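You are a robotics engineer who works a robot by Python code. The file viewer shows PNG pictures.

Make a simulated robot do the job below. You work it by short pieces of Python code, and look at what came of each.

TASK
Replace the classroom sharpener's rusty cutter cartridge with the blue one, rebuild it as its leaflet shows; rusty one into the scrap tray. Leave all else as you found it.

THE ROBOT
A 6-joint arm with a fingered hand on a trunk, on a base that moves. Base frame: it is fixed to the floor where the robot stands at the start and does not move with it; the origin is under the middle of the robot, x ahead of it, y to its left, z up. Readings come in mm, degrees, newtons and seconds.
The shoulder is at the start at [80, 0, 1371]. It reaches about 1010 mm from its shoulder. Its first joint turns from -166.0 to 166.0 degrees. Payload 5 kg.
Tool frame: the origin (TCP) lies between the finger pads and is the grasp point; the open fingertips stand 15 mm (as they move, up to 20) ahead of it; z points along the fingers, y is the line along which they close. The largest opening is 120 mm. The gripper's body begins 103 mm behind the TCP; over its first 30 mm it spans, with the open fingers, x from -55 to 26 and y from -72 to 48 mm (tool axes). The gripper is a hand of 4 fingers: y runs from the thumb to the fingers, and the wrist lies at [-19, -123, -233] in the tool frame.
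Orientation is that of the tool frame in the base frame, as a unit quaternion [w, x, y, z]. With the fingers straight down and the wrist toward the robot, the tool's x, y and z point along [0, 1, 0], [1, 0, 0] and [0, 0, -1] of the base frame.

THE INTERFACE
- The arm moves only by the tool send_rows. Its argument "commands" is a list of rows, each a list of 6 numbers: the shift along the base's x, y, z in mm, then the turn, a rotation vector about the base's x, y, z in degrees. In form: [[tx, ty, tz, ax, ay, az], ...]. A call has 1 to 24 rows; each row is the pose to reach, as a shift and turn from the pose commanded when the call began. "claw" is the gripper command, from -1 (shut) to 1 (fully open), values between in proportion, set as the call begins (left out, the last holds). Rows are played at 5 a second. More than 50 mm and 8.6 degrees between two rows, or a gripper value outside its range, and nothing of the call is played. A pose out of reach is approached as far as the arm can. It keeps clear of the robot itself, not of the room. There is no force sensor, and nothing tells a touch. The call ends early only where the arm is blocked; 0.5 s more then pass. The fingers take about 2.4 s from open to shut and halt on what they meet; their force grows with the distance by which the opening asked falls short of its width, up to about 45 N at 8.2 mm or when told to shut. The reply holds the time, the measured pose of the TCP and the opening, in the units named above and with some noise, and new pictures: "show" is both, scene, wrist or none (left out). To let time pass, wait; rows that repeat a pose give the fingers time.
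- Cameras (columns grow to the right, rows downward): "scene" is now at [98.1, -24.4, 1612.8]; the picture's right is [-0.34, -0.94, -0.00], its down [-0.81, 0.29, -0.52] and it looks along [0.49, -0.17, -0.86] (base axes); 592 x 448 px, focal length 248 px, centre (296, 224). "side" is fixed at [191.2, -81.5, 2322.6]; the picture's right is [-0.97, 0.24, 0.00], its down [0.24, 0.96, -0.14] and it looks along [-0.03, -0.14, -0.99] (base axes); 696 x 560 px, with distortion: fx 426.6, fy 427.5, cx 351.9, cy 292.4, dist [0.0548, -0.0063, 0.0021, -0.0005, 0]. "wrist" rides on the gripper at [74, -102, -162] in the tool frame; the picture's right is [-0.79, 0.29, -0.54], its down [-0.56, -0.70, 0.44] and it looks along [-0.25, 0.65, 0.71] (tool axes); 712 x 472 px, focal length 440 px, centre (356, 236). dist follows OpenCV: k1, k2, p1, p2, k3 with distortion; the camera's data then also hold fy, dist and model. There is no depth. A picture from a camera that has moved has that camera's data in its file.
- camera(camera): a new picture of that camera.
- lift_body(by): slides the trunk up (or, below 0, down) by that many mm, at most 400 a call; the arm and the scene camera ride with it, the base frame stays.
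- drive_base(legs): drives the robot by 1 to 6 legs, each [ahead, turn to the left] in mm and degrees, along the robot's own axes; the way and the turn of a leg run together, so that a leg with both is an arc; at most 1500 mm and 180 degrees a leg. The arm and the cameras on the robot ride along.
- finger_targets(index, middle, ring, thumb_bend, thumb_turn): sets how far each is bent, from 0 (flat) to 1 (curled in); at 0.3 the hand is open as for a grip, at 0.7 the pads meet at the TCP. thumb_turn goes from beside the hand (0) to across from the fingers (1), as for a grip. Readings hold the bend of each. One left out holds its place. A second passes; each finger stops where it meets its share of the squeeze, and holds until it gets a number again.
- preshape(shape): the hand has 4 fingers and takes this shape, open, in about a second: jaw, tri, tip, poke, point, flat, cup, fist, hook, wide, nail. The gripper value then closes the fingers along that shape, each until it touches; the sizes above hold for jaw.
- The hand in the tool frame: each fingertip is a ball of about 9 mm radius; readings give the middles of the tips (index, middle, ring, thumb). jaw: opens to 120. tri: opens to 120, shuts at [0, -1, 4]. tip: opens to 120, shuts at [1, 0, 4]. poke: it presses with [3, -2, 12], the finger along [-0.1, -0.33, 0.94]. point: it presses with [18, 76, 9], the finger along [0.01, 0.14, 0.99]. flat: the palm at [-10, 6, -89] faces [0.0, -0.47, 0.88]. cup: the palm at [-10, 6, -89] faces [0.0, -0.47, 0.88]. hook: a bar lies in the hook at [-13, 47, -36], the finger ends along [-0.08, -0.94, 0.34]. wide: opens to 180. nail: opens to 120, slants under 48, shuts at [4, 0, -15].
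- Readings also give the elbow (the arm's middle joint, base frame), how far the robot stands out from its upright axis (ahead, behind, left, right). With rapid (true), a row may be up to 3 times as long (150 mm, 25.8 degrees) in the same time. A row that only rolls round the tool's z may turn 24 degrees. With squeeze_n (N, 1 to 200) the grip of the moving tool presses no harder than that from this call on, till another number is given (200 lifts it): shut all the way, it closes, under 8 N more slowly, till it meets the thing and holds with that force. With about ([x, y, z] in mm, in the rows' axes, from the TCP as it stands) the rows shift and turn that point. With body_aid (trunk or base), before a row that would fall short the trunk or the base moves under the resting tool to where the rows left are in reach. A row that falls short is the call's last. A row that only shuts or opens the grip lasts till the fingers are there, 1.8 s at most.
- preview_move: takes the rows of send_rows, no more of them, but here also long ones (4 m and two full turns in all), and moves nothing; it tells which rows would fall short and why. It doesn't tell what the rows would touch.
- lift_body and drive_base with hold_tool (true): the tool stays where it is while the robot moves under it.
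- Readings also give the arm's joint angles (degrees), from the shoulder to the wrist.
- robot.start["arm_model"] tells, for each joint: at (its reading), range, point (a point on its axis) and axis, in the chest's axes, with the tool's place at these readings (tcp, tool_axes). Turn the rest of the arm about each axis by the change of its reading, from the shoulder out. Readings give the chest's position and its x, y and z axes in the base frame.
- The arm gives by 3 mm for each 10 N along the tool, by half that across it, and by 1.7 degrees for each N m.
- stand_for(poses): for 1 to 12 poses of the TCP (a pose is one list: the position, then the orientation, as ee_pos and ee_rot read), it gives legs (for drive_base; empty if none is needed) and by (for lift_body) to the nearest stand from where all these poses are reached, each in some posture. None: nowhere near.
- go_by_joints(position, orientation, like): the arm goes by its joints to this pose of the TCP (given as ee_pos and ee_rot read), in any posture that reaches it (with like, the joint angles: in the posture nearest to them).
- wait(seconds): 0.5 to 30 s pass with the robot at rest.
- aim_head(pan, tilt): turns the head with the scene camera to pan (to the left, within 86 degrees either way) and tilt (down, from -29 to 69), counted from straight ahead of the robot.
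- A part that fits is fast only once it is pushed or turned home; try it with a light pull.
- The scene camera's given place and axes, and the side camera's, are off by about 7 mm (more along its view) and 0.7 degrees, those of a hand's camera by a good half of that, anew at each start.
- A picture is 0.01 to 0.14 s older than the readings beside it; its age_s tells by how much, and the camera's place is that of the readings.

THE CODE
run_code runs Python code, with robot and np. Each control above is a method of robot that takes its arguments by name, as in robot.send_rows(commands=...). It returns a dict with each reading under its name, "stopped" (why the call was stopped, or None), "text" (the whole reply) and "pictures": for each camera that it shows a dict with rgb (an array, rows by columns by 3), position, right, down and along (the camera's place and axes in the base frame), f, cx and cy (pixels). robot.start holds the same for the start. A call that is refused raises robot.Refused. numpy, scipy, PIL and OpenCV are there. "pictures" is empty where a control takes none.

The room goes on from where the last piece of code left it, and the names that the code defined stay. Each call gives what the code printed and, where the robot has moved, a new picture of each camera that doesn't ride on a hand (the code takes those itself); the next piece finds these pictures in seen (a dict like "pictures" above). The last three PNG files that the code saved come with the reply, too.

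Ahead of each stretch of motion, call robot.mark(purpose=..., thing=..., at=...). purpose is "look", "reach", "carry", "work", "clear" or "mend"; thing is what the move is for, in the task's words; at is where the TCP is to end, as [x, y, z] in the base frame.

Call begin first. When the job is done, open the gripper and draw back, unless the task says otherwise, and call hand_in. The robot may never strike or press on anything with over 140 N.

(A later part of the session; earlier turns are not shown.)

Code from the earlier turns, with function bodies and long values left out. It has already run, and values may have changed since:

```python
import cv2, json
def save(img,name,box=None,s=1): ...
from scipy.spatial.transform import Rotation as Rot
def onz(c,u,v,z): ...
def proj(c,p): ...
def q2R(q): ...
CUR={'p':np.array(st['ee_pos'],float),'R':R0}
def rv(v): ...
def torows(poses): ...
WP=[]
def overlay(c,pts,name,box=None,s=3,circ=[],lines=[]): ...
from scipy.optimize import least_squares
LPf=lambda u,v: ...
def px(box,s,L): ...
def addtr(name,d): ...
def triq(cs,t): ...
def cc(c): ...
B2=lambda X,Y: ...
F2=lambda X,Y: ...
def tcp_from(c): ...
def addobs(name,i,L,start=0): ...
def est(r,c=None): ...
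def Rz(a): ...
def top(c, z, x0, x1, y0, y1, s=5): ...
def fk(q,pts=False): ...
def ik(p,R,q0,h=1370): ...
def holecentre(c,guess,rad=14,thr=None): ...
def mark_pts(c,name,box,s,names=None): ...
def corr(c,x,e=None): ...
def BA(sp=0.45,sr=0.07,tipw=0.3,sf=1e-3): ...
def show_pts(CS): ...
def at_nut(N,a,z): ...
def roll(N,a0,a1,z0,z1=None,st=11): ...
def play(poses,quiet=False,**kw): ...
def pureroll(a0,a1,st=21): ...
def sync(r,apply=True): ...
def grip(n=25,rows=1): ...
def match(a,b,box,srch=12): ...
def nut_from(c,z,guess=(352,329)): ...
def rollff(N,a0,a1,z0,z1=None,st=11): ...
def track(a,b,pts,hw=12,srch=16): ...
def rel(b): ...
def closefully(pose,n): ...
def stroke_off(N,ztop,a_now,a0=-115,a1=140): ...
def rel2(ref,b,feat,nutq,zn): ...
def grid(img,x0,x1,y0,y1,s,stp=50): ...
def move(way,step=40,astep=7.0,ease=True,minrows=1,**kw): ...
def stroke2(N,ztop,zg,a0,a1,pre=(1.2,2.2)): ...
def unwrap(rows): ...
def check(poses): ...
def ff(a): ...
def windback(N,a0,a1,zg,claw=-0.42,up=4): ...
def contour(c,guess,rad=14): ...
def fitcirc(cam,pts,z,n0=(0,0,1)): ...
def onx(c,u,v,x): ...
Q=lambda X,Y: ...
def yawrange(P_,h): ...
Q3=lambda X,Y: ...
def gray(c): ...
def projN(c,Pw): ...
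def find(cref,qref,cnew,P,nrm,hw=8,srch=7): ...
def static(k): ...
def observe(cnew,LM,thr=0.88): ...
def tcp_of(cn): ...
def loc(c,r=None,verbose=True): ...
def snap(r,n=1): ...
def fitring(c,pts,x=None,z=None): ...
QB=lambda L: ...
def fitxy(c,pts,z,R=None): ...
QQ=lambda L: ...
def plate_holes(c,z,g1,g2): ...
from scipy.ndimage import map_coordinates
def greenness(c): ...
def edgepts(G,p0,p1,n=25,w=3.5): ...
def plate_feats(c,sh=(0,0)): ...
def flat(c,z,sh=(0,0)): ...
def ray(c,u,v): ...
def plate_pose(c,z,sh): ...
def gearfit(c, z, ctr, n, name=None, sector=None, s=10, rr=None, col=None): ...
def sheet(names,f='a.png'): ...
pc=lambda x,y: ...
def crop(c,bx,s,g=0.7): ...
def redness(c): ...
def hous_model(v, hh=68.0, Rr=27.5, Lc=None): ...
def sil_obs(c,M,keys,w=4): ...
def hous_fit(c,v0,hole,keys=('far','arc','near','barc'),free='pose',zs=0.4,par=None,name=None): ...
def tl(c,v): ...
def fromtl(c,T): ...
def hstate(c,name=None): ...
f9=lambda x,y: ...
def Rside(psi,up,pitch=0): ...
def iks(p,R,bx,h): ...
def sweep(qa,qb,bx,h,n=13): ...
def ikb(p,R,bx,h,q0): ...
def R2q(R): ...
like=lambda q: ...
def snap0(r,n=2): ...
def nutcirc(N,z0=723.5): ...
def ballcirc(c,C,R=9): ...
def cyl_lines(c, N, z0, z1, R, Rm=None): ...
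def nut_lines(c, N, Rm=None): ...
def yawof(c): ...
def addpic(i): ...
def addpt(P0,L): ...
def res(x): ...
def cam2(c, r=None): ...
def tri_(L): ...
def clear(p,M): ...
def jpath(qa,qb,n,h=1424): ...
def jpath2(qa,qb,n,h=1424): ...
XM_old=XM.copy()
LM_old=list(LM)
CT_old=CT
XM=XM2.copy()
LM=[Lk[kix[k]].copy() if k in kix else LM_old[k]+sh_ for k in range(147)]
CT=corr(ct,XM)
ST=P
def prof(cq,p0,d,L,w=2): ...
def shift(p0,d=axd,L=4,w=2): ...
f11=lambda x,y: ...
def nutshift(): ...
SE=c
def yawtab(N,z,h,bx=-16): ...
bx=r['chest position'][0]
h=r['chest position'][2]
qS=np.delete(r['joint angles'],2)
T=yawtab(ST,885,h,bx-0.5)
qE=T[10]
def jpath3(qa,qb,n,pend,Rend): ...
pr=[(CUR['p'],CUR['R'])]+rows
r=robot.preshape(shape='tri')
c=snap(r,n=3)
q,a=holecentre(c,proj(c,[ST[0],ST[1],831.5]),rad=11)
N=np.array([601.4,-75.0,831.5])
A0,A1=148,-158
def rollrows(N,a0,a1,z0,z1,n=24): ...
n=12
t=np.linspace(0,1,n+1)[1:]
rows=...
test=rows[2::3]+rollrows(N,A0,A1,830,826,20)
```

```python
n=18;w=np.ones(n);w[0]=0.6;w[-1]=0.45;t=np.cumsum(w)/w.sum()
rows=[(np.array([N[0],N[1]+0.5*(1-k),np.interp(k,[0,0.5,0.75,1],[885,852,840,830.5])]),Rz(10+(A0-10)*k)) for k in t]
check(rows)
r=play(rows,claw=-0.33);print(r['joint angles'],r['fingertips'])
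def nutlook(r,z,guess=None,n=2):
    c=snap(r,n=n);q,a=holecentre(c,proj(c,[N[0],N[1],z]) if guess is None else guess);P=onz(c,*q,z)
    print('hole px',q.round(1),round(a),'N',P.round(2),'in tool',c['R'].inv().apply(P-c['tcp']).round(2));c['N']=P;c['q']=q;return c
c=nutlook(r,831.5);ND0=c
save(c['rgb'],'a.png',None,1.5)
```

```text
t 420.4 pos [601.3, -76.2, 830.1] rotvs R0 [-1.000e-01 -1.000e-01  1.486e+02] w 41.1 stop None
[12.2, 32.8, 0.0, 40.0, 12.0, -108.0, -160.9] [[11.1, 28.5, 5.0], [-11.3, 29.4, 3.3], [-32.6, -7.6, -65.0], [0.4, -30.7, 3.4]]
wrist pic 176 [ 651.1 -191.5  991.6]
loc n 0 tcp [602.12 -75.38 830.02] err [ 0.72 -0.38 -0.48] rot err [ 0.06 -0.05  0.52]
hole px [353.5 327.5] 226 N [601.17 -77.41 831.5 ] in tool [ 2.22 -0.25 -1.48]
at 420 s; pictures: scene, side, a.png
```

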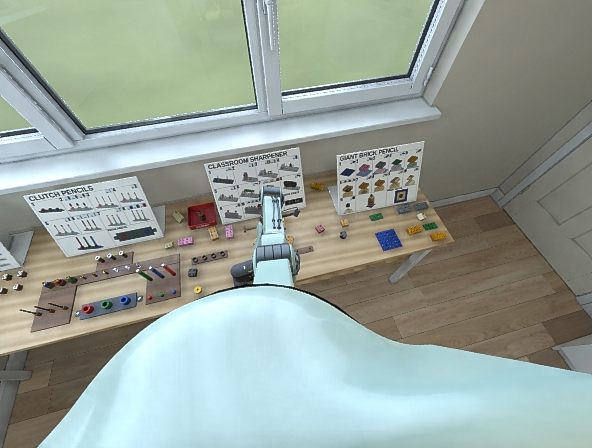

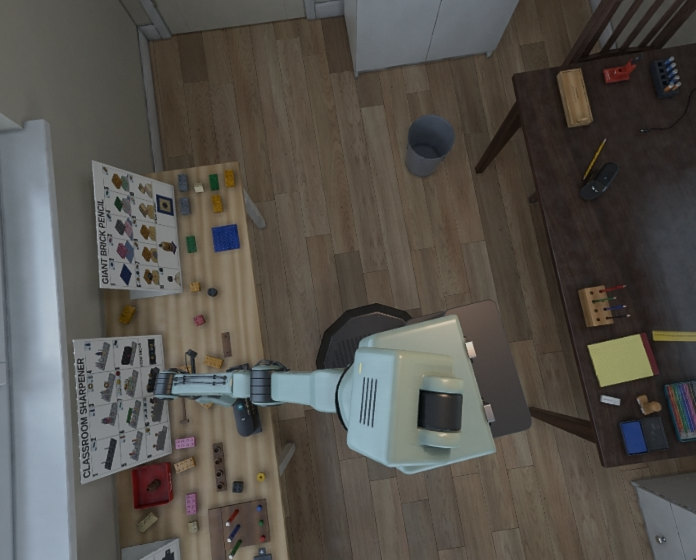

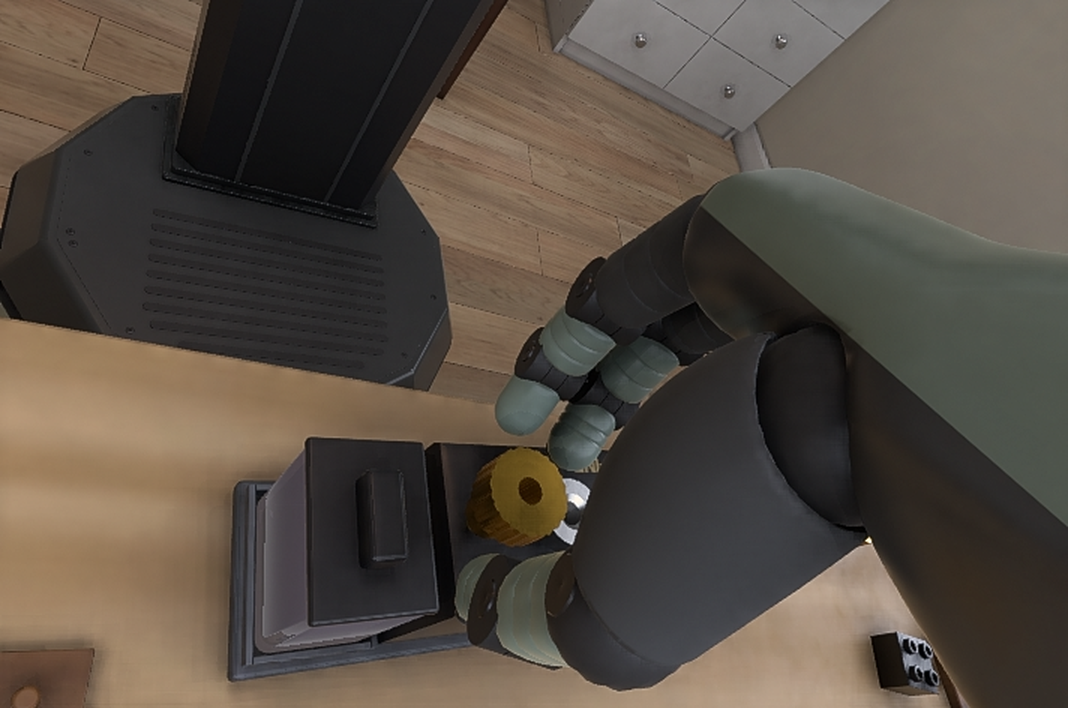

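```python
XM_new=XM.copy();LM_new=list(LM);CT_new=CT
XM=XM_old.copy();LM=list(LM_old);CT=CT_old
ca_=loc(WP[175],None);cb_=loc(WP[176],r)
P,e=tri_([(ca_,(299.95,356.99)),(cb_,(353.5,327.5))]);print('old model',P,e)
N=np.array([601.3,-76.2,833.3])
robot.mark(purpose='work',thing='thumb nut',at=[601.3,-76.2,829])
r=play([(np.array([601.0,-75.7,830.6]),Rz(A0))],claw=-1,squeeze_n=12)
print(r['fingertips'],r['gripper_width'])
c=nutlook(r,833.3,(353,329));ND1=c
def stroke(N,a0,a1,z,n=None):
    n=n or int(np.ceil(abs(a1-a0)/14))+1
    w=np.ones(n);w[0]=0.6;w[-1]=0.4;t=np.cumsum(w)/w.sum();p=np.array([N[0],N[1],z])
    return [(p,Rz(a0))]+[(p,Rz(a0+(a1-a0)*k)) for k in t]
rows=stroke(N,A0,0,829.2);check(rows)
r=play(rows);print(r['fingertips'],r['gripper_width'])
c=nutlook(r,832.8,(353,329));ND2=c
b4=(290,280,410,385)
save(np.concatenate([crop(ND1,b4,6,0.8),crop(ND2,b4,6,0.8)],1),'a.png')
```

```text
loc n 56 tcp [601.47 -76.81 883.88] err [ 0.07 -1.81 53.38] rot err [-8.0000e-02  1.4000e-01 -1.3802e+02]
loc n 0 tcp [602.12 -75.38 830.02] err [ 0.72 -0.38 -0.48] rot err [ 0.06 -0.05  0.52]
old model [601.75375589 -76.10271023 832.4410484 ] [[0.0, -0.7], [-0.6, -0.5]]
t 422.1 pos [601.7, -75.9, 831.5] rotvs R0 [ 1.000e-01 -1.000e-01  1.483e+02] w 21.3 stop None
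[[11.2, 18.3, 5.4], [-11.3, 19.4, 5.1], [-33.2, -7.6, -71.2], [-0.1, -20.7, 2.8]] 21.3
wrist pic 177 [ 651.2 -193.2  993.1]
loc n 0 tcp [602.36 -76.18 831.4 ] err [ 1.36 -0.48  0.8 ] rot err [0.03 0.08 0.29]
hole px [355.1 328.5] 216 N [602.57 -75.43 833.3 ] in tool [-0.75  0.22 -1.9 ]
t 425.1 pos [600.2, -75.2, 829.8] rotvs R0 [ 0.2  0.  -0.2] w 19.4 stop None
[[10.8, 17.4, 4.8], [-12.6, 17.0, 4.4], [-32.8, -4.6, -78.0], [0.5, -22.0, 3.1]] 19.4
wrist pic 178 [500.   -1.7 992.8]
loc n 76 tcp [601.24 -75.06 830.39] err [-0.06  1.14  1.19] rot err [ 0.32  0.02 -0.13]
hole px [353.4 330.3] 217 N [599.9  -75.08 832.8 ] in tool [-0.01 -1.35 -2.4 ]
at 425 s; pictures: scene, side, a.png
```

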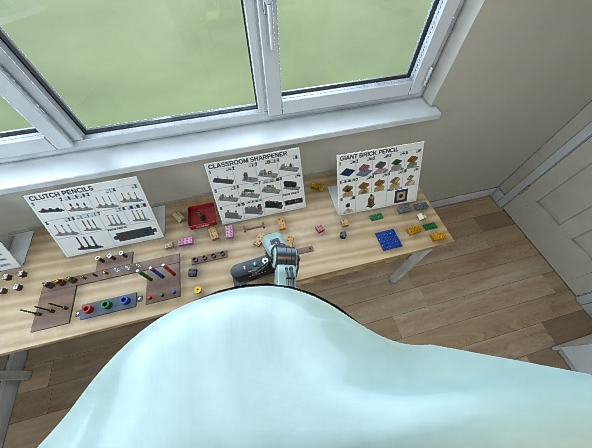

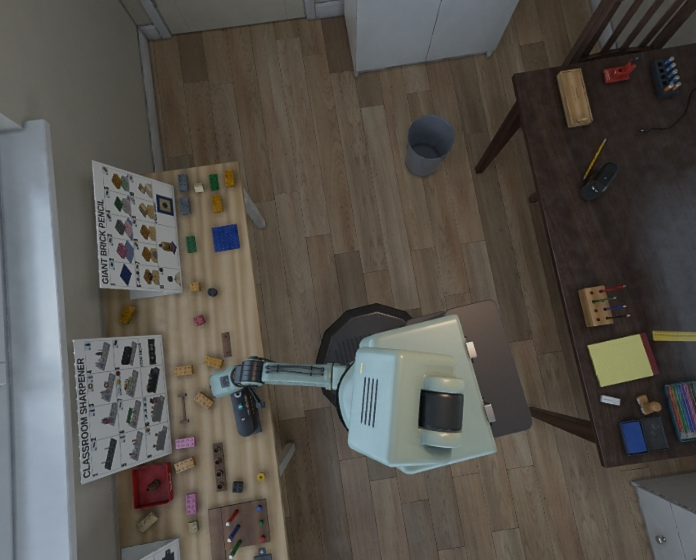

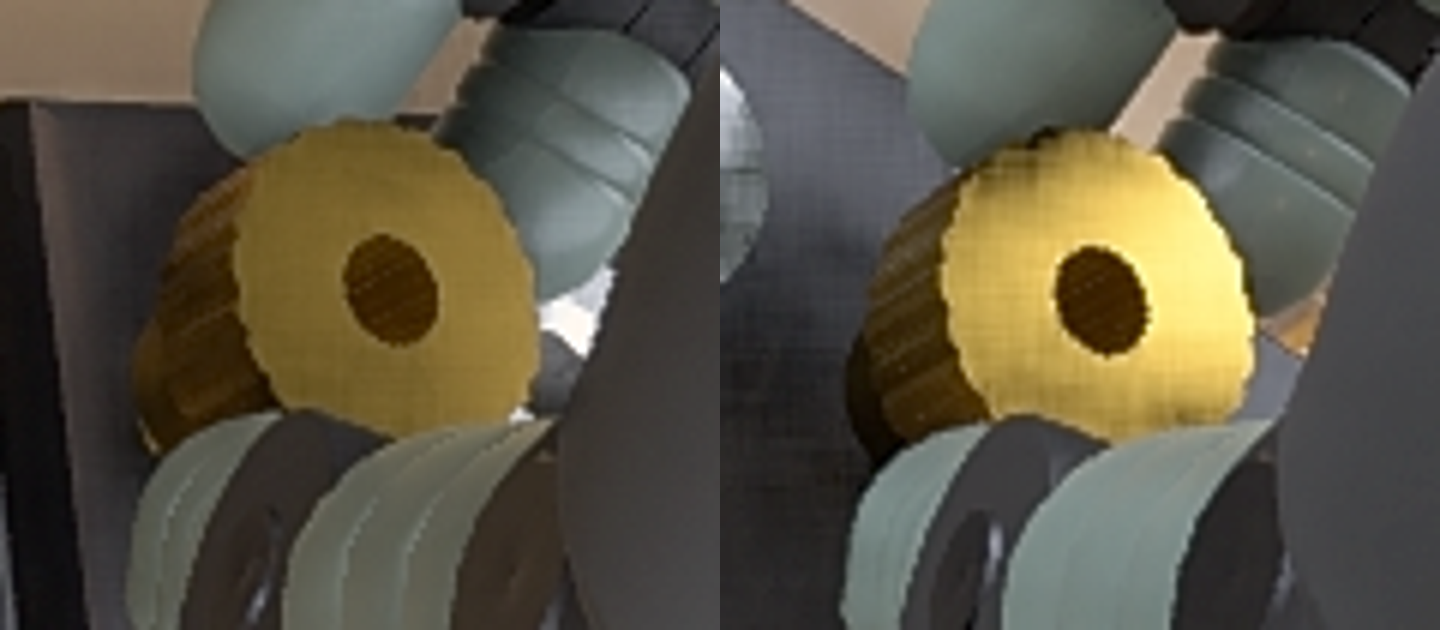

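```python
rows=stroke(N,0,A1,828.6);check(rows)
r=play(rows);print(r['fingertips'],r['gripper_width'],r['joint angles'])
c=nutlook(r,832,(353,329));ND3=c
def regrip(N,zg,a_from,a_to,ztop,claw=-0.36,up=2.5):
    p=CUR['p'].copy()
    r=play([(p+[0,0,1.0],CUR['R'])],claw=claw,quiet=True)
    if r['gripper_width']<30: r=robot.wait(seconds=0.5)
    c1=nutlook(r,ztop,(353,329))
    pz=np.array([N[0],N[1],zg+up]);n=int(np.ceil(abs(a_to-a_from)/21))
    rows=[(pz,Rz(a_from))]+[(pz,Rz(a_from+(a_to-a_from)*(k+1)/n)) for k in range(n)]+[(pz-[0,0,up-0.7],Rz(a_to)),(pz-[0,0,up],Rz(a_to))]
    check(rows);r=play(rows);c2=nutlook(r,ztop,(353,329));return r,c1,c2
r,c1,c2=regrip(N,829.3,A1,A0,832);HIST=[(ND0,),(c1,c2)]
b5=(200,250,420,430)
save(np.concatenate([crop(WP[176],b5,3,0.7),crop(c2,b5,3,0.7)],1),'a.png');save(np.concatenate([crop(ND3,b5,3,0.7),crop(c1,b5,3,0.7)],1),'b.png')
```

```text
t 428.4 pos [600.3, -76.4, 830.2] rotvs R0 [   0.     0.  -158.1] w 19.4 stop None
[[11.3, 16.2, 5.0], [-12.5, 18.3, 4.9], [-32.8, -4.6, -78.0], [0.3, -20.4, 3.7]] 19.4 [0.9, 27.5, 0.0, 49.3, -14.7, -110.8, 155.8]
wrist pic 179 [ 723.3 -105.8  991.9]
loc n 1 tcp [600.77 -75.61 830.02] err [-0.53  0.59  1.42] rot err [-0.   -0.06 -0.12]
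hole px [355.4 334.3] 316 N [602.27 -73.1  832.  ] in tool [-1.77 -2.33 -1.98]
wrist pic 180 [ 724.1 -106.7  991.6]
loc n 1 tcp [601.39 -75.78 830.23] err [0.09 0.42 0.63] rot err [ 0.19  0.12 -0.03]
hole px [355.6 331.7] 250 N [601.73 -73.98 832.  ] in tool [-1.55 -0.98 -1.76]
t 434.5 pos [599.9, -76.6, 829.5] rotvs R0 [ 1.000e-01 -3.000e-01  1.481e+02] w 38.5 stop None
wrist pic 181 [ 647.9 -193.1  990.9]
loc n 0 tcp [600.44 -76.16 829.36] err [-0.86  0.04  0.06] rot err [ 0.17 -0.03  0.  ]
hole px [355.6 330.3] 218 N [601.69 -75.9  832.  ] in tool [-0.89 -0.93 -2.64]
at 435 s; pictures: scene, side, a.png, b.png
```

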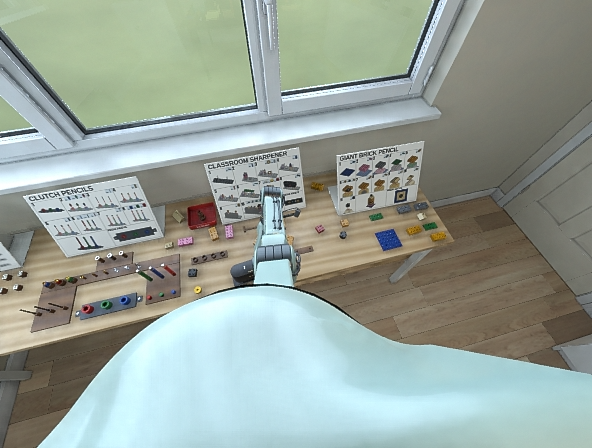

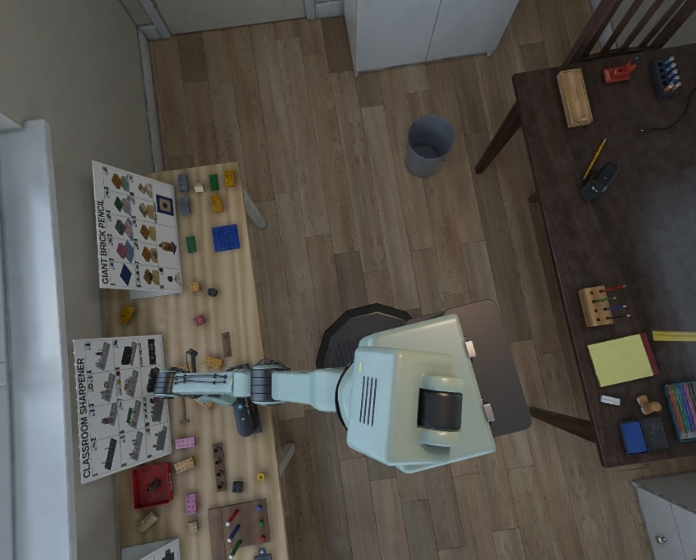

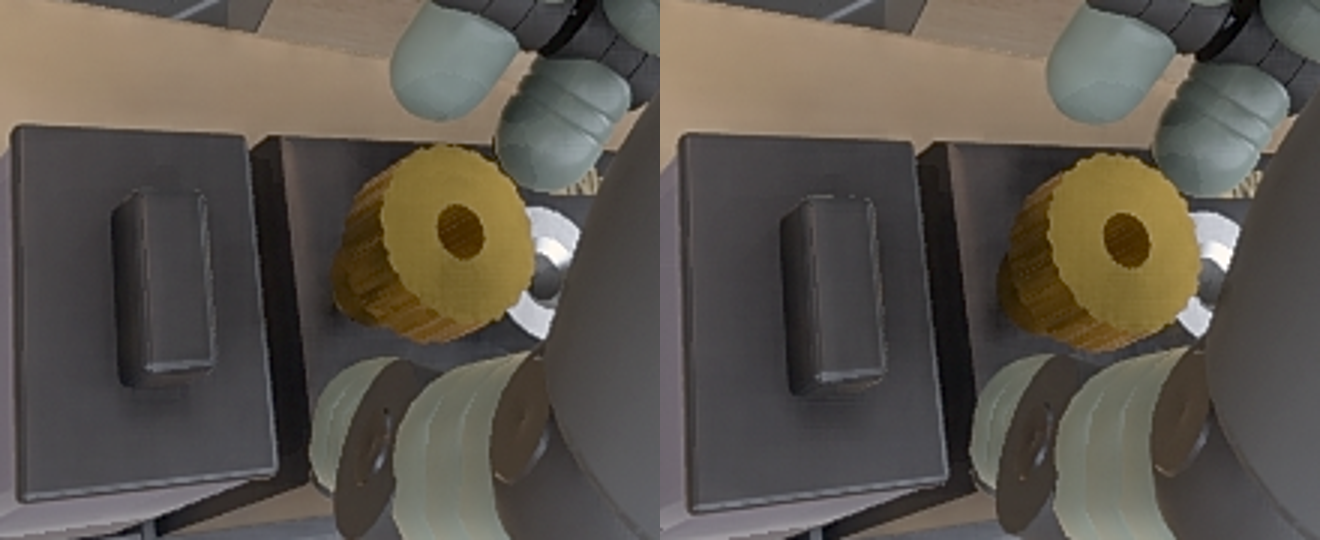

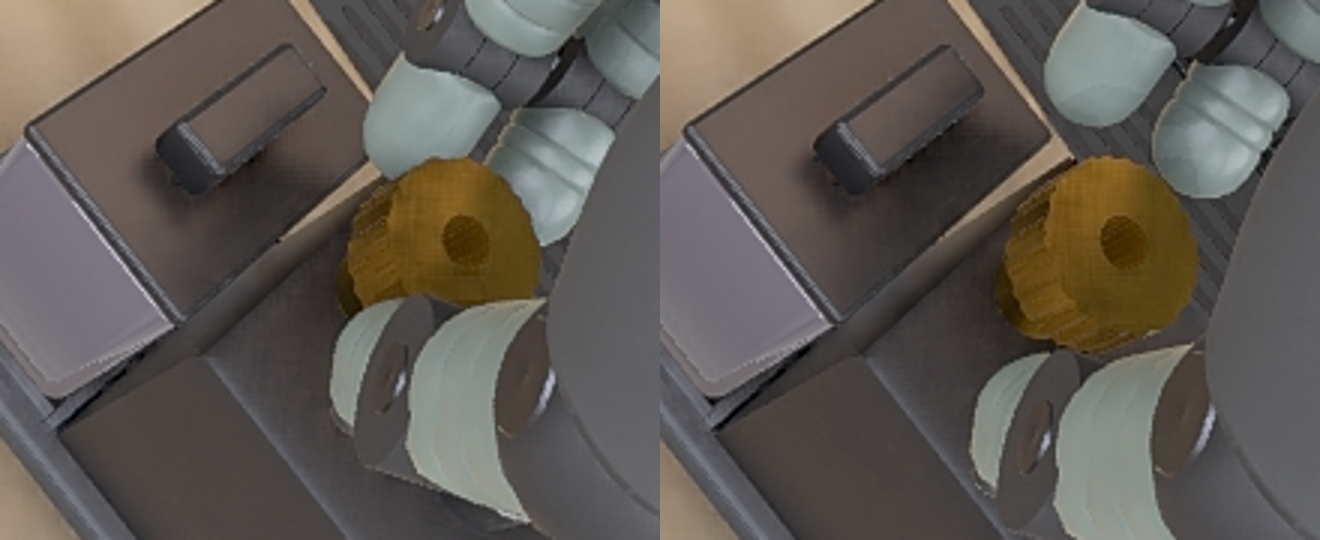

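```python
def relheight(cref,qref,zref,cnew,qnew,feats,verbose=True):
    P=[];Q=[]
    for (u,v),z,hw in feats:
        Pw=onz(cref,u,v,z);f=find(cref,np.array([u,v],float),cnew,Pw,np.array([0,0,1.]),hw=hw,srch=9)
        if f and f[1]>0.85: P.append(Pw);Q.append(f[0])
    P=np.array(P);Q=np.array(Q);z6=np.zeros(6)
    def f(e):
        E=(projN(corr(cnew,z6,e),P)-Q)/0.2;E=E/np.sqrt(np.sqrt(1+(E*E).sum(1,keepdims=True)/3))
        return np.r_[E.ravel(),e[:2]/5,e[2]/0.55,e[3:5]/0.1,e[5]/3]
    o=least_squares(f,z6);cn=corr(cnew,z6,o.x)
    Nr=onz(cref,*qref,zref);oo,d=ray(cn,*qnew);t=((Nr-oo)[:2]@d[:2])/(d[:2]@d[:2]);Pn=oo+d*t
    if verbose: print('n',len(P),'rms',(np.sqrt(np.mean(o.fun[:2*len(P)]**2))*0.2).round(2),'sharpener moved',(-o.x).round(2),'nut z',Pn[2].round(2),'side',np.linalg.norm((Pn-Nr)[:2]).round(2))
    return Pn[2]
g3=lambda x,y:(200+x/3,250+y/3)
FR=[(g3(20,130),795,8),(g3(245,137),795,7),(g3(22,497),795,8),(g3(275,470),795,8),(g3(135,195),808,7),(g3(205,195),808,7),(g3(150,370),808,7),(g3(213,362),808,7),(g3(280,138),802,6),((157,322),735,8),((154,451),735,8),(g3(535,325),811,5)]
REF=cb_;REFQ=holecentre(cb_,(353.5,327.5))[0]
relheight(REF,REFQ,832.45,c2,c2['q'],FR);relheight(REF,REFQ,832.45,ND1,ND1['q'],FR)
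```

```text
n 10 rms 0.29 sharpener moved [-0.47  0.34 -0.12 -0.06  0.06 -0.  ] nut z 831.54 side 0.0
n 9 rms 0.14 sharpener moved [ 0.65  0.3   0.92 -0.04  0.06 -0.  ] nut z 832.53 side 0.04
at 435 s; pictures: none, as the robot has not moved
```

```python
for q in[(180+300/4,200+95/4),(180+205/4,200+247/4)]:
    o,d=ray(SE,*q);t=((np.array([601.5,-42.])-o[:2])@d[:2])/(d[:2]@d[:2]);print('guide top',(o+d*t).round(1))
ztop=831.54;ZH=[832.45,ztop]
def cycle(N,ztop,zmin,sq=15,a0=A0,a1=A1,feats=FR,ref=None):
    ref=ref or (REF,REFQ,832.45)
    zg=CUR['p'][2]
    r=play([(CUR['p'].copy(),CUR['R'])],claw=-1,squeeze_n=sq,quiet=True)
    rows=stroke(N,a0,a1,max(zg-1.0,zmin),n=23);check(rows)
    r=play(rows);print(r['fingertips'][:2],r['fingertips'][3]);c=nutlook(r,ztop-1.06,(353,329));ce=c
    r,c1,c2=regrip(N,max(ztop-1.06-2.2,zmin+0.6),a1,a0,ztop-1.06)
    z=relheight(*ref,c2,c2['q'],feats)
    return r,z,ce,c1,c2
for k in range(2):
    r,z,ce,c1,c2=cycle(N,ztop,827.0);ZH.append(z);HIST.append((c1,c2))
    ok=0.6<ztop-z<1.5 and np.linalg.norm((c2['N']-N)[:2])<3;ztop=z
    if not ok: break
print(np.round(ZH,2))
save(np.concatenate([crop(ce,b5,3,0.7),crop(c2,b5,3,0.7)],1),'a.png')
```

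```text
guide top [597.3 -31.4 808.4]
guide top [604.7 -53.1 809.5]
t 441.4 pos [601.7, -76.7, 828.2] rotvs R0 [   0.2   -0.5 -157.8] w 18.6 stop None
[[11.6, 15.8, 4.0], [-11.9, 17.4, 3.8]] [-1.9, -19.6, 2.8]
wrist pic 182 [ 722.7 -105.6  991.7]
loc n 1 tcp [601.3  -76.33 828.69] err [ 0.   -0.13  0.39] rot err [-0.32 -0.24  0.09]
hole px [356.6 334.6] 334 N [602.23 -73.27 830.48] in tool [-2.47 -2.02 -1.8 ]
wrist pic 183 [ 723.  -107.7  990.4]
loc n 1 tcp [601.34 -77.09 828.28] err [ 0.04 -0.89 -1.02] rot err [ 0.11 -0.08 -0.  ]
hole px [358.3 332.3] 231 N [601.01 -74.3  830.48] in tool [-2.71 -0.75 -2.19]
t 447.5 pos [601.7, -75.2, 828.4] rotvs R0 [ 1.000e-01 -1.000e-01  1.482e+02] w 39.2 stop None
wrist pic 184 [ 650.9 -193.7  989.7]
loc n 0 tcp [602.66 -75.96 828.11] err [ 1.36  0.24 -0.17] rot err [0.04 0.01 0.12]
hole px [355.  325.7] 216 N [601.68 -75.33 830.48] in tool [-0.02  1.16 -2.37]
n 10 rms 0.25 sharpener moved [-0.18  0.22  0.37 -0.17  0.08 -0.  ] nut z 830.48 side 0.03
t 454.8 pos [602.5, -75.4, 827.0] rotvs R0 [   0.3   -0.6 -158. ] w 18.4 stop None
[[10.9, 16.5, 4.9], [-12.0, 17.9, 4.9]] [-1.2, -19.5, 3.4]
wrist pic 185 [ 723.7 -104.9  990. ]
loc n 1 tcp [602.36 -75.23 827.14] err [ 1.06  0.97 -0.14] rot err [-0.34 -0.33 -0.02]
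hole px [357.5 333.1] 336 N [602.71 -72.44 829.42] in tool [-2.43 -1.38 -2.29]
wrist pic 186 [ 724.  -106.8  988.9]
loc n 1 tcp [602.13 -76.1  827.6 ] err [ 0.83  0.1  -0.68] rot err [ 0.16 -0.13  0.01]
hole px [358.  330.7] 220 N [601.05 -73.84 829.42] in tool [-2.5   0.15 -1.81]
t 460.9 pos [602.5, -75.6, 826.7] rotvs R0 [  0.   -0.2 148.2] w 39.5 stop None
wrist pic 187 [ 649.8 -192.6  988.8]
loc n 0 tcp [602.34 -75.49 826.95] err [ 1.04  0.71 -0.65] rot err [ 0.12 -0.01  0.16]
hole px [355.5 328.3] 218 N [602.63 -74.91 829.42] in tool [-0.65  0.06 -2.47]
n 11 rms 0.29 sharpener moved [ 0.86  0.37  0.66 -0.09  0.   -0.1 ] nut z 829.49 side 0.01
[832.45 831.54 830.48 829.49]
at 461 s; pictures: scene, side, a.png
```

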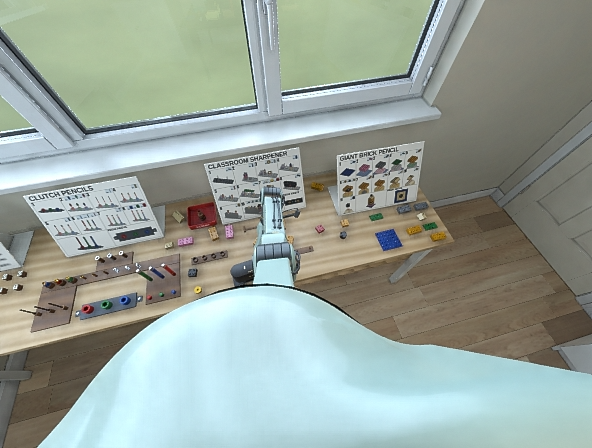

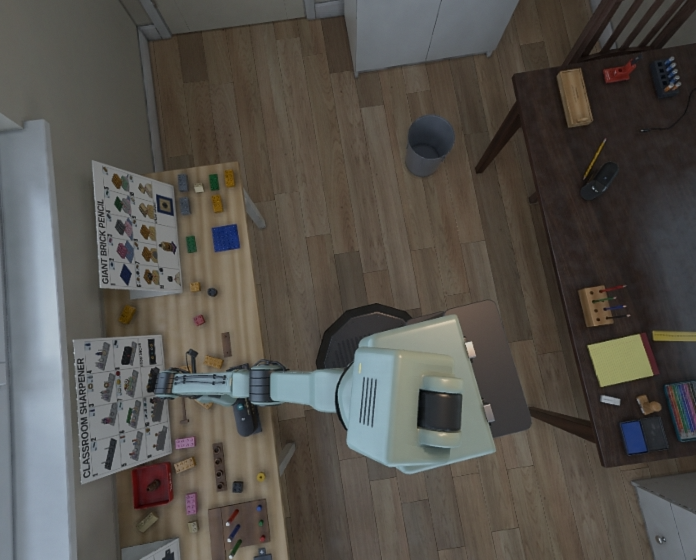

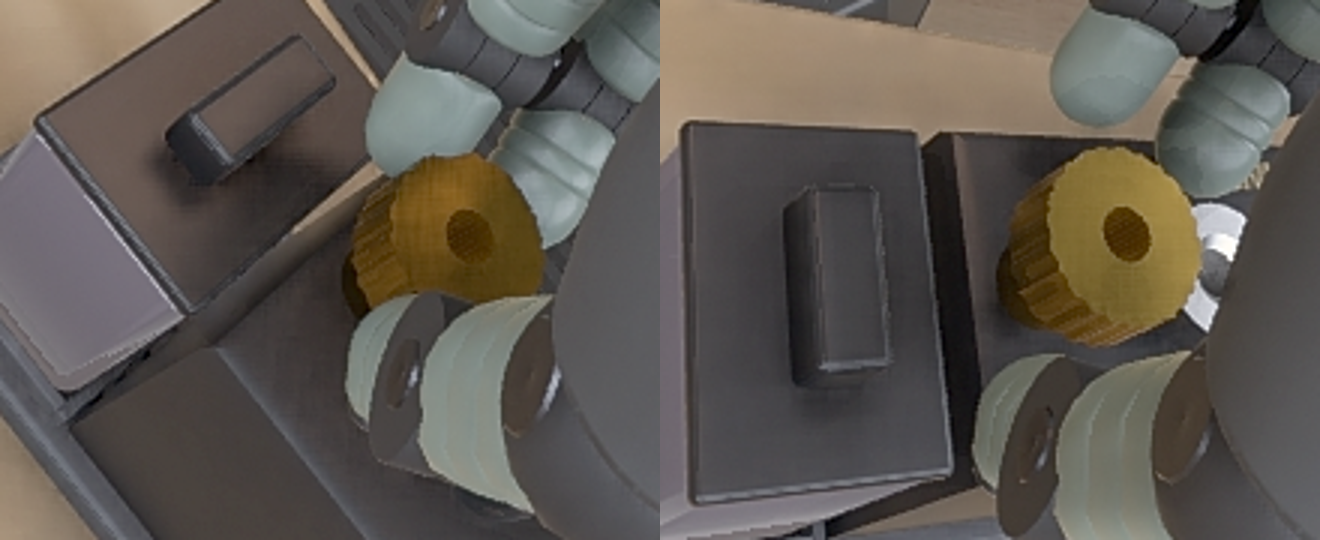

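```python
import copy
for i,deg in((17,365),(18,365),(23,620),(24,620),(29,875),(31,1130),(33,1385)):
    cq=cc(WP[i]);q,a=holecentre(cq,(353,330))
    # pre-shift so that the nut axis coincides with the reference one
    Nq=onz(cq,*q,828+deg/360*1.25);Nr=onz(REF,*REFQ,832.45);e=np.zeros(6);e[:2]=(Nr-Nq)[:2];cq=corr(cq,np.zeros(6),e)
    try:
        z=relheight(REF,REFQ,832.45,cq,q,FR);print('  ',i,deg,round(a),'seated would be',round(z-deg/360*1.25,2))
    except Exception as ex: print(i,ex)
```

```text
n 9 rms 0.21 sharpener moved [-0.38  0.09  0.33  0.02  0.01 -0.68] nut z 828.65 side 0.32
   17 365 213 seated would be 827.38
n 10 rms 0.24 sharpener moved [ 0.14 -1.33  1.85 -0.23  0.01 -0.41] nut z 829.09 side 0.41
   18 365 211 seated would be 827.82
n 6 rms 0.35 sharpener moved [-0.63 -0.29  0.38 -0.06  0.07  1.05] nut z 829.97 side 0.68
   23 620 211 seated would be 827.81
n 6 rms 0.35 sharpener moved [-0.83  0.27  0.2  -0.02  0.08  0.68] nut z 829.36 side 0.74
   24 620 210 seated would be 827.21
n 6 rms 0.32 sharpener moved [-0.6   0.16  0.45 -0.07  0.05  0.68] nut z 830.22 side 0.53
   29 875 212 seated would be 827.18
n 6 rms 0.33 sharpener moved [-1.    0.3   0.39 -0.06  0.08  1.12] nut z 830.86 side 0.89
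   31 1130 210 seated would be 826.94
n 6 rms 0.3 sharpener moved [-0.91  0.87 -0.21  0.02  0.08  0.84] nut z 831.65 side 0.68
   33 1385 215 seated would be 826.84
at 461 s; pictures: none, as the robot has not moved
```

```python
N=np.array([601.7,-75.4,829.5])
r,z,ce,c1,c2=cycle(N,ztop,826.7);ZH.append(z);HIST.append((c1,c2));ztop=z
print(np.round(ZH,2))
save(np.concatenate([crop(ce,b5,3,0.7),crop(c2,b5,3,0.7)],1),'a.png')
```

```text
t 468.1 pos [602.6, -75.9, 826.6] rotvs R0 [   0.2   -0.9 -157.7] w 16.6 stop None
[[11.2, 16.5, 5.3], [-11.6, 15.9, 4.6]] [0.6, -19.7, 2.8]
wrist pic 188 [ 723.1 -103.8  989.7]
loc n 1 tcp [601.93 -75.72 826.79] err [ 0.23 -0.32  0.09] rot err [-0.63 -0.28  0.28]
hole px [356.  330.4] 232 N [601.53 -74.19 828.43] in tool [-1.55 -0.21 -1.66]
wrist pic 189 [ 723.5 -103.4  990.2]
loc n 0 tcp [601.58 -74.22 828.61] err [-0.12  1.18  0.91] rot err [-0.06 -0.05  0.24]
hole px [353.8 328.8] 211 N [600.21 -73.56 828.43] in tool [-1.14  1.01  0.19]
t 474.0 pos [602.7, -76.8, 826.0] rotvs R0 [ -0.2  -0.2 148.3] w 37.6 stop None
wrist pic 190 [ 648.7 -192.4  988.6]
loc n 0 tcp [602.   -75.91 826.53] err [ 0.3  -0.51 -0.77] rot err [ 0.13 -0.12  0.23]
hole px [355.1 328.1] 216 N [602.02 -75.14 828.43] in tool [-0.68  0.38 -1.9 ]
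n 10 rms 0.33 sharpener moved [ 0.04  0.74 -0.11 -0.11  0.04 -0.08] nut z 828.47 side 0.03
[832.45 831.54 830.48 829.49 828.47]
at 474 s; pictures: scene, side, a.png
```

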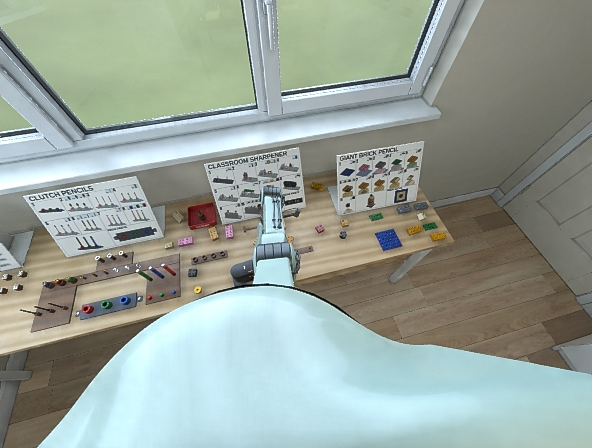

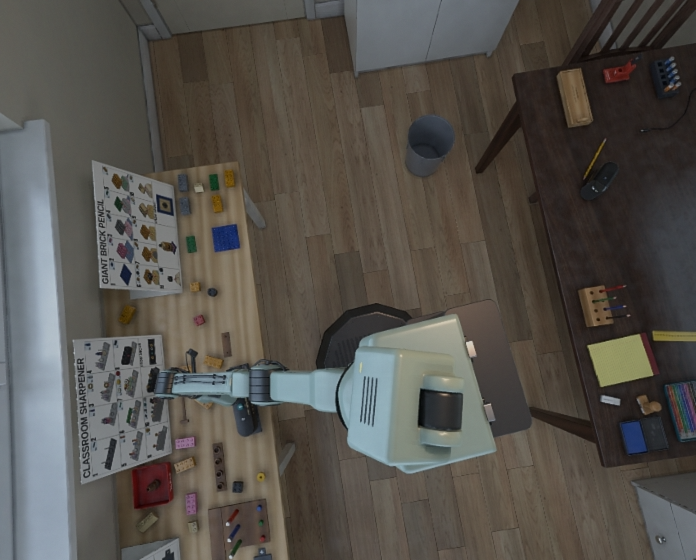

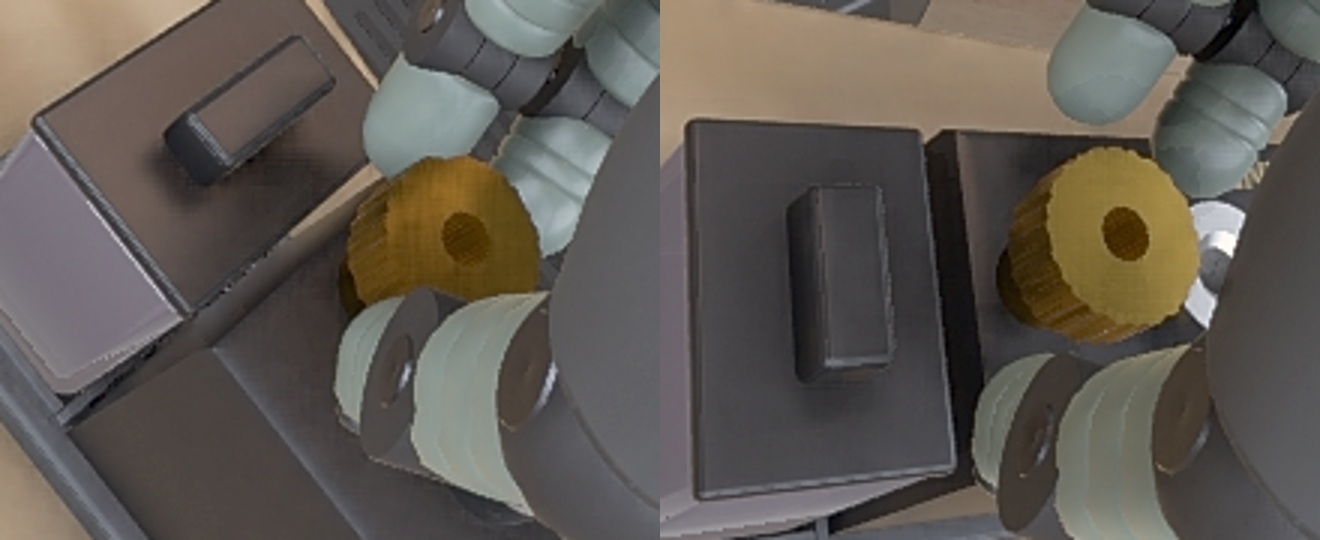

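```python
HANDM=np.zeros((472,712),np.uint8)
cv2.fillPoly(HANDM,[np.array([(300,472),(292,385),(305,345),(303,300),(322,262),(345,225),(380,175),(450,120),(500,100),(712,150),(712,472)],np.int32)],1)
def sharp_yaw(ca,cb,verbose=True):
    g=cv2.cvtColor(ca['rgb'],cv2.COLOR_RGB2GRAY);P=[];Q=[]
    for z,(x0,x1,y0,y1) in((802,(571,632,-92,105)),(795.5,(566,637,-136,-90))):
        m=np.zeros((472,712),np.uint8);pts=np.array([proj(ca,p) for p in[(x0,y0,z),(x1,y0,z),(x1,y1,z),(x0,y1,z)]]);cv2.fillPoly(m,[pts.astype(np.int32)],255);m[cv2.dilate(HANDM,np.ones((9,9)))>0]=0
        F=cv2.goodFeaturesToTrack(g,40,0.02,8,mask=m)
        for u,v in([] if F is None else F[:,0]+0.5):
            Pw=onz(ca,u,v,z)
            if np.hypot(Pw[0]-601.5,Pw[1]+42)<22 or np.hypot(Pw[0]-601.5,Pw[1]-4)<17 or (abs(Pw[0]-601.5)<24 and abs(Pw[1]+111)<13): continue
            f=find(ca,np.array([u,v]),cb,Pw,np.array([0,0,1.]),hw=7,srch=12)
            if f and f[1]>0.85 and not HANDM[int(f[0][1]),int(f[0][0])]: P.append(Pw);Q.append(onz(cb,*f[0],z))
    if len(P)<3: print('sharp_yaw: few',len(P));return None
    P=np.array(P)[:,:2];Q=np.array(Q)[:,:2];m=P.mean(0)
    def f(x):
        a=np.radians(x[2]);return ((P-m)@np.array([[np.cos(a),np.sin(a)],[-np.sin(a),np.cos(a)]])+m+x[:2]-Q).ravel()
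    o=least_squares(f,[0,0,0.],loss='soft_l1',f_scale=0.3)
    if verbose: print('sharpener: n',len(P),'about',m.round(),'shift',o.x[:2].round(2),'yaw',o.x[2].round(2),'med res',np.median(np.abs(o.fun)).round(2),'spread',P.std(0).round())
    return o.x
robot.mark(purpose='work',thing='thumb nut',at=[601.7,-75.4,826.5])
r=play([(CUR['p'].copy(),CUR['R'])],claw=-1,squeeze_n=22,quiet=True)
rows=stroke(N,A0,-20,826.5);check(rows);r=play(rows);print(r['fingertips'])
c=nutlook(r,827.9,(353,329));TT=[c];sharp_yaw(ND2,c)
save(c['rgb'],'a.png',None,1.5)
```

```text
t 479.1 pos [599.7, -73.6, 825.8] rotvs R0 [  0.3  -0.2 -20.2] w 18.0 stop None
[[12.1, 17.4, 4.4], [-10.1, 16.5, 3.8], [-32.3, -5.5, -76.3], [-1.4, -20.0, 2.1]]
wrist pic 191 [529.3  29.1 988.9]
loc n 42 tcp [600.65 -74.66 826.52] err [-1.05  0.74  0.02] rot err [ 0.33 -0.21 -0.19]
hole px [351.4 325.9] 308 N [601.67 -73.76 827.9 ] in tool [ 1.21  0.65 -1.37]
sharpener: n 25 about [585.   7.] shift [0.14 0.29] yaw 0.05 med res 0.04 spread [10. 25.]
at 479 s; pictures: scene, side, a.png
```

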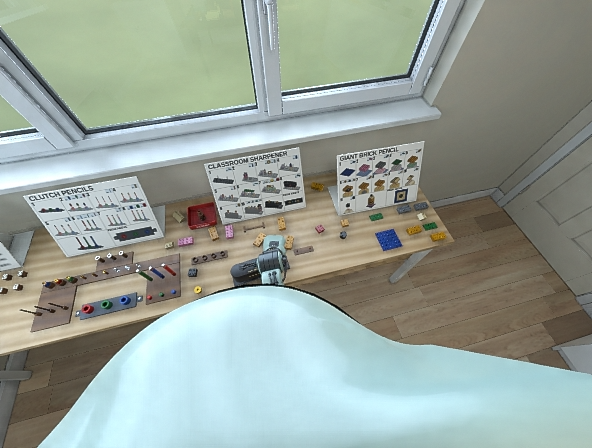

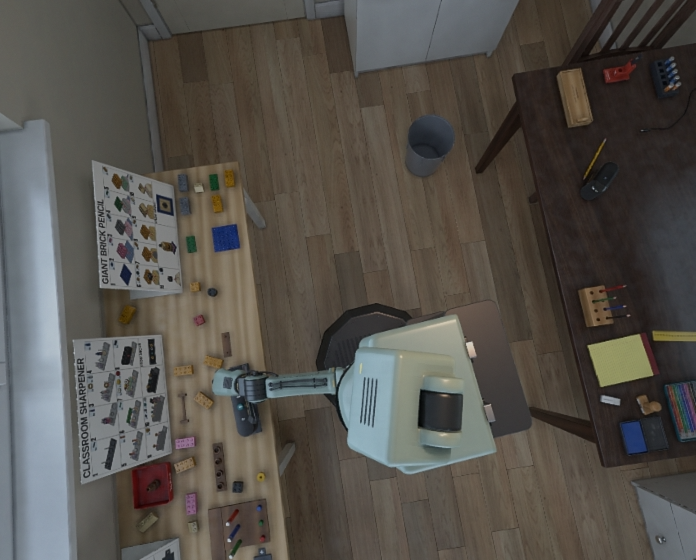

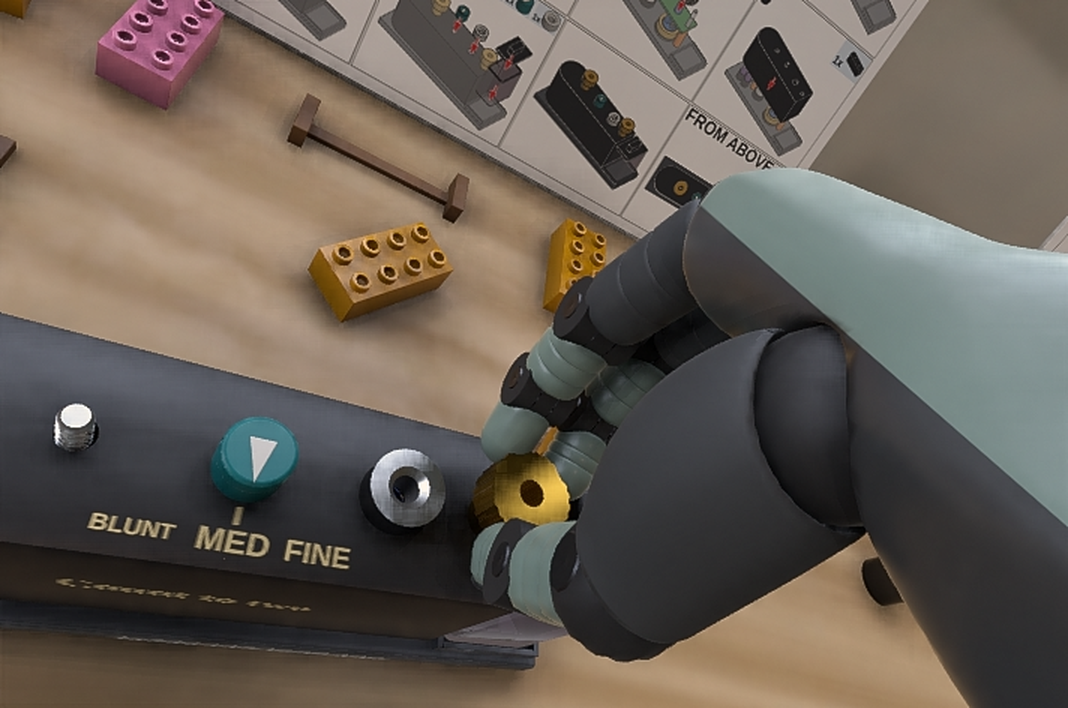

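```python
def creep(N,a,amin,z,ztop,step=18,lim=1.2):
    while a>amin+0.1:
        a2=max(a-step,amin);p=np.array([N[0],N[1],z])
        r=play([(p,Rz((a+a2)/2)),(p,Rz(a2))],quiet=True);a=a2
        c=snap(r,n=2);x=sharp_yaw(TT[-1],c);TT.append(c);print('  yaw',a,'tips',r['fingertips'][0],r['fingertips'][1],r['fingertips'][3])
        if x is None or abs(x[2])>lim: break
    return r,a
r,a=creep(N,-20,A1,826.5,827.6)
ims=[crop(cq,(300,285,400,365),3,0.7) for cq in TT];ims+=[ims[0]*0]*(-len(ims)%5)
save(np.concatenate([np.concatenate(ims[i:i+5],1) for i in range(0,len(ims),5)],0),'a.png');save(TT[-1]['rgb'],'b.png',None,1.5)
```

```text
wrist pic 192 [564.8  45.9 987.2]
loc n 32 tcp [601.42 -74.64 825.73] err [-0.28  0.76 -0.77] rot err [ 0.22 -0.5   0.01]
sharpener: n 26 about [583.   8.] shift [0.6  0.31] yaw 0.0 med res 0.05 spread [ 7. 23.]
  yaw -38 tips [12.1, 17.4, 4.4] [-10.1, 16.5, 3.8] [-1.4, -20.0, 2.1]
wrist pic 193 [604.4  50.5 989.1]
loc n 7 tcp [600.94 -73.95 826.46] err [-0.76  1.45 -0.04] rot err [ 0.27 -0.38 -0.13]
sharpener: n 7 about [581. -20.] shift [-0.36  0.49] yaw -0.04 med res 0.03 spread [2. 5.]
  yaw -56 tips [12.1, 17.4, 4.4] [-10.1, 16.5, 3.8] [-1.4, -20.0, 2.1]
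wrist pic 194 [643.6  43.3 988.4]
loc n 6 tcp [601.3  -74.12 826.31] err [-0.4   1.28 -0.19] rot err [ 0.17 -0.5   0.11]
sharp_yaw: few 1
  yaw -74 tips [12.1, 17.4, 4.4] [-10.1, 16.5, 3.8] [-0.6, -18.4, 3.1]
at 481 s; pictures: scene, side, a.png, b.png
```

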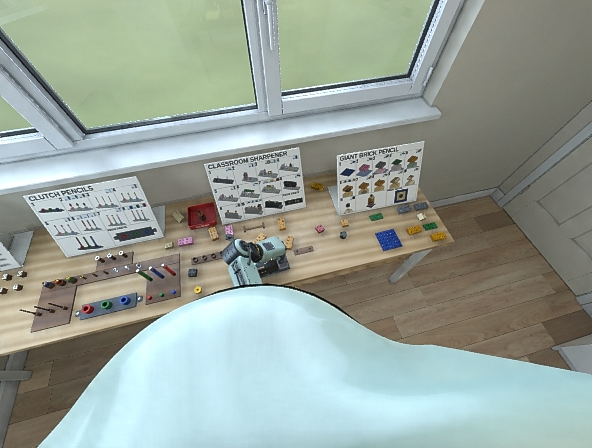

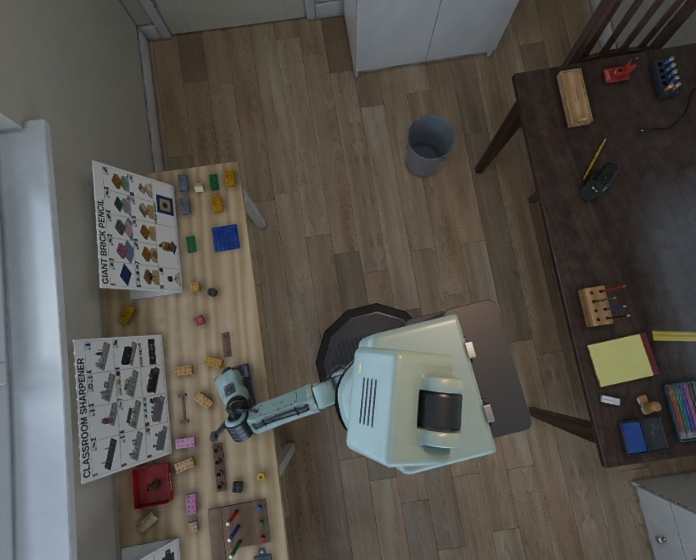

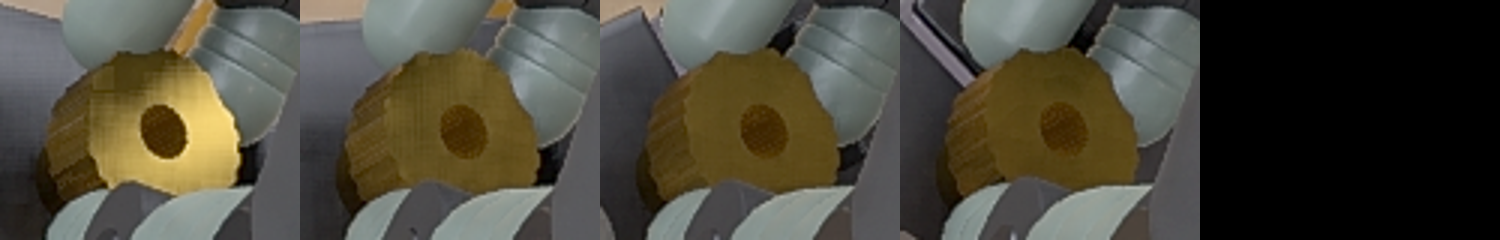

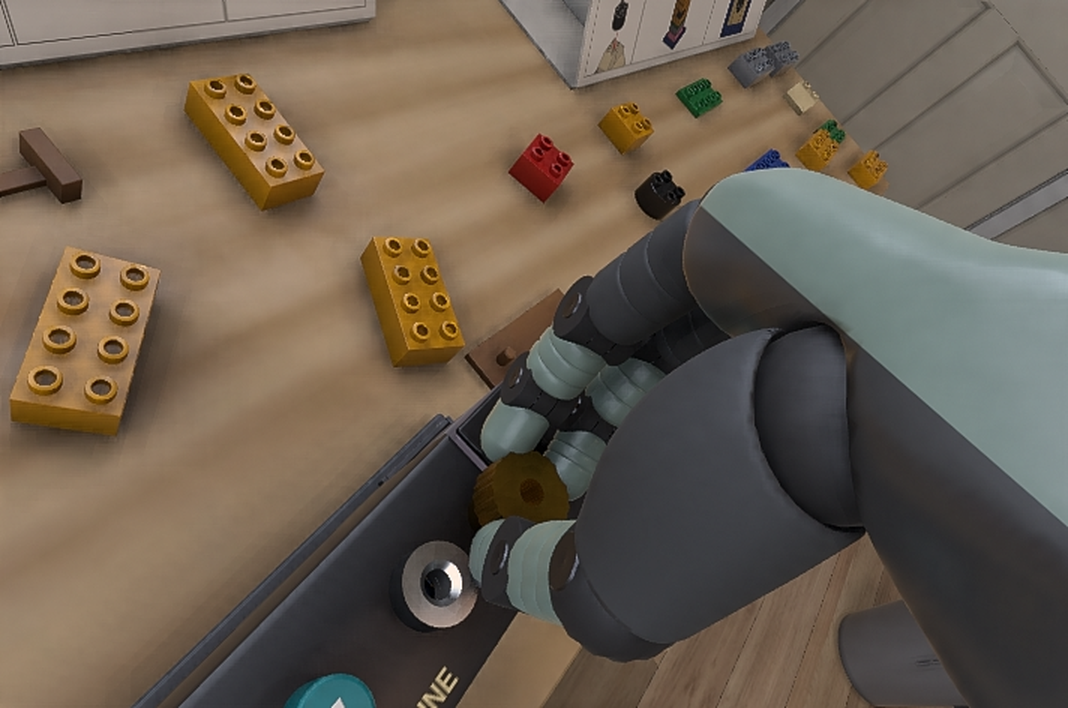

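```python
def edge_yaw(c,xe=637,z=724.5,verbose=True):
    G=c['rgb'][...,0].astype(float);pts=[];sg=1 if xe>601 else -1
    for y in np.arange(-130,112,4.):
        xs=xe+sg*np.arange(22,-14,-0.2);Q=np.array([proj(c,(x,y,z)) for x in xs])
        if Q.min()<2 or Q[:,0].max()>709 or Q[:,1].max()>469 or HANDM[Q[:,1].astype(int),Q[:,0].astype(int)].any(): continue
        v=map_coordinates(G,[Q[:,1]-.5,Q[:,0]-.5],order=1);g=-(v[4:]-v[:-4]);k=np.nonzero(g>max(0.55*g.max(),14))[0]
        if len(k)==0: continue
        k=k[0];k=k+g[k:k+6].argmax();pts.append((xs[k+2],y))
    if len(pts)<8: print('edge: few',len(pts));return None
    pts=np.array(pts);o=least_squares(lambda a:a[0]+a[1]*(pts[:,1]+76)-pts[:,0],[np.median(pts[:,0]),0],loss='cauchy',f_scale=0.3)
    yaw=-np.degrees(np.arctan(o.x[1]))
    if verbose: print('edge n',len(pts),'x',o.x[0].round(1),'yaw',yaw.round(2),'med',np.median(np.abs(o.fun)).round(2))
    return yaw
for cq in(TT[2],TT[3],ce,c1,c2): edge_yaw(cq)
```

```text
edge n 40 x 640.5 yaw -0.31 med 0.08
edge n 35 x 636.1 yaw -0.37 med 0.06
edge n 17 x 636.2 yaw -0.32 med 0.05
edge n 18 x 634.8 yaw -0.31 med 0.05
edge: few 0
at 481 s; pictures: none, as the robot has not moved
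```

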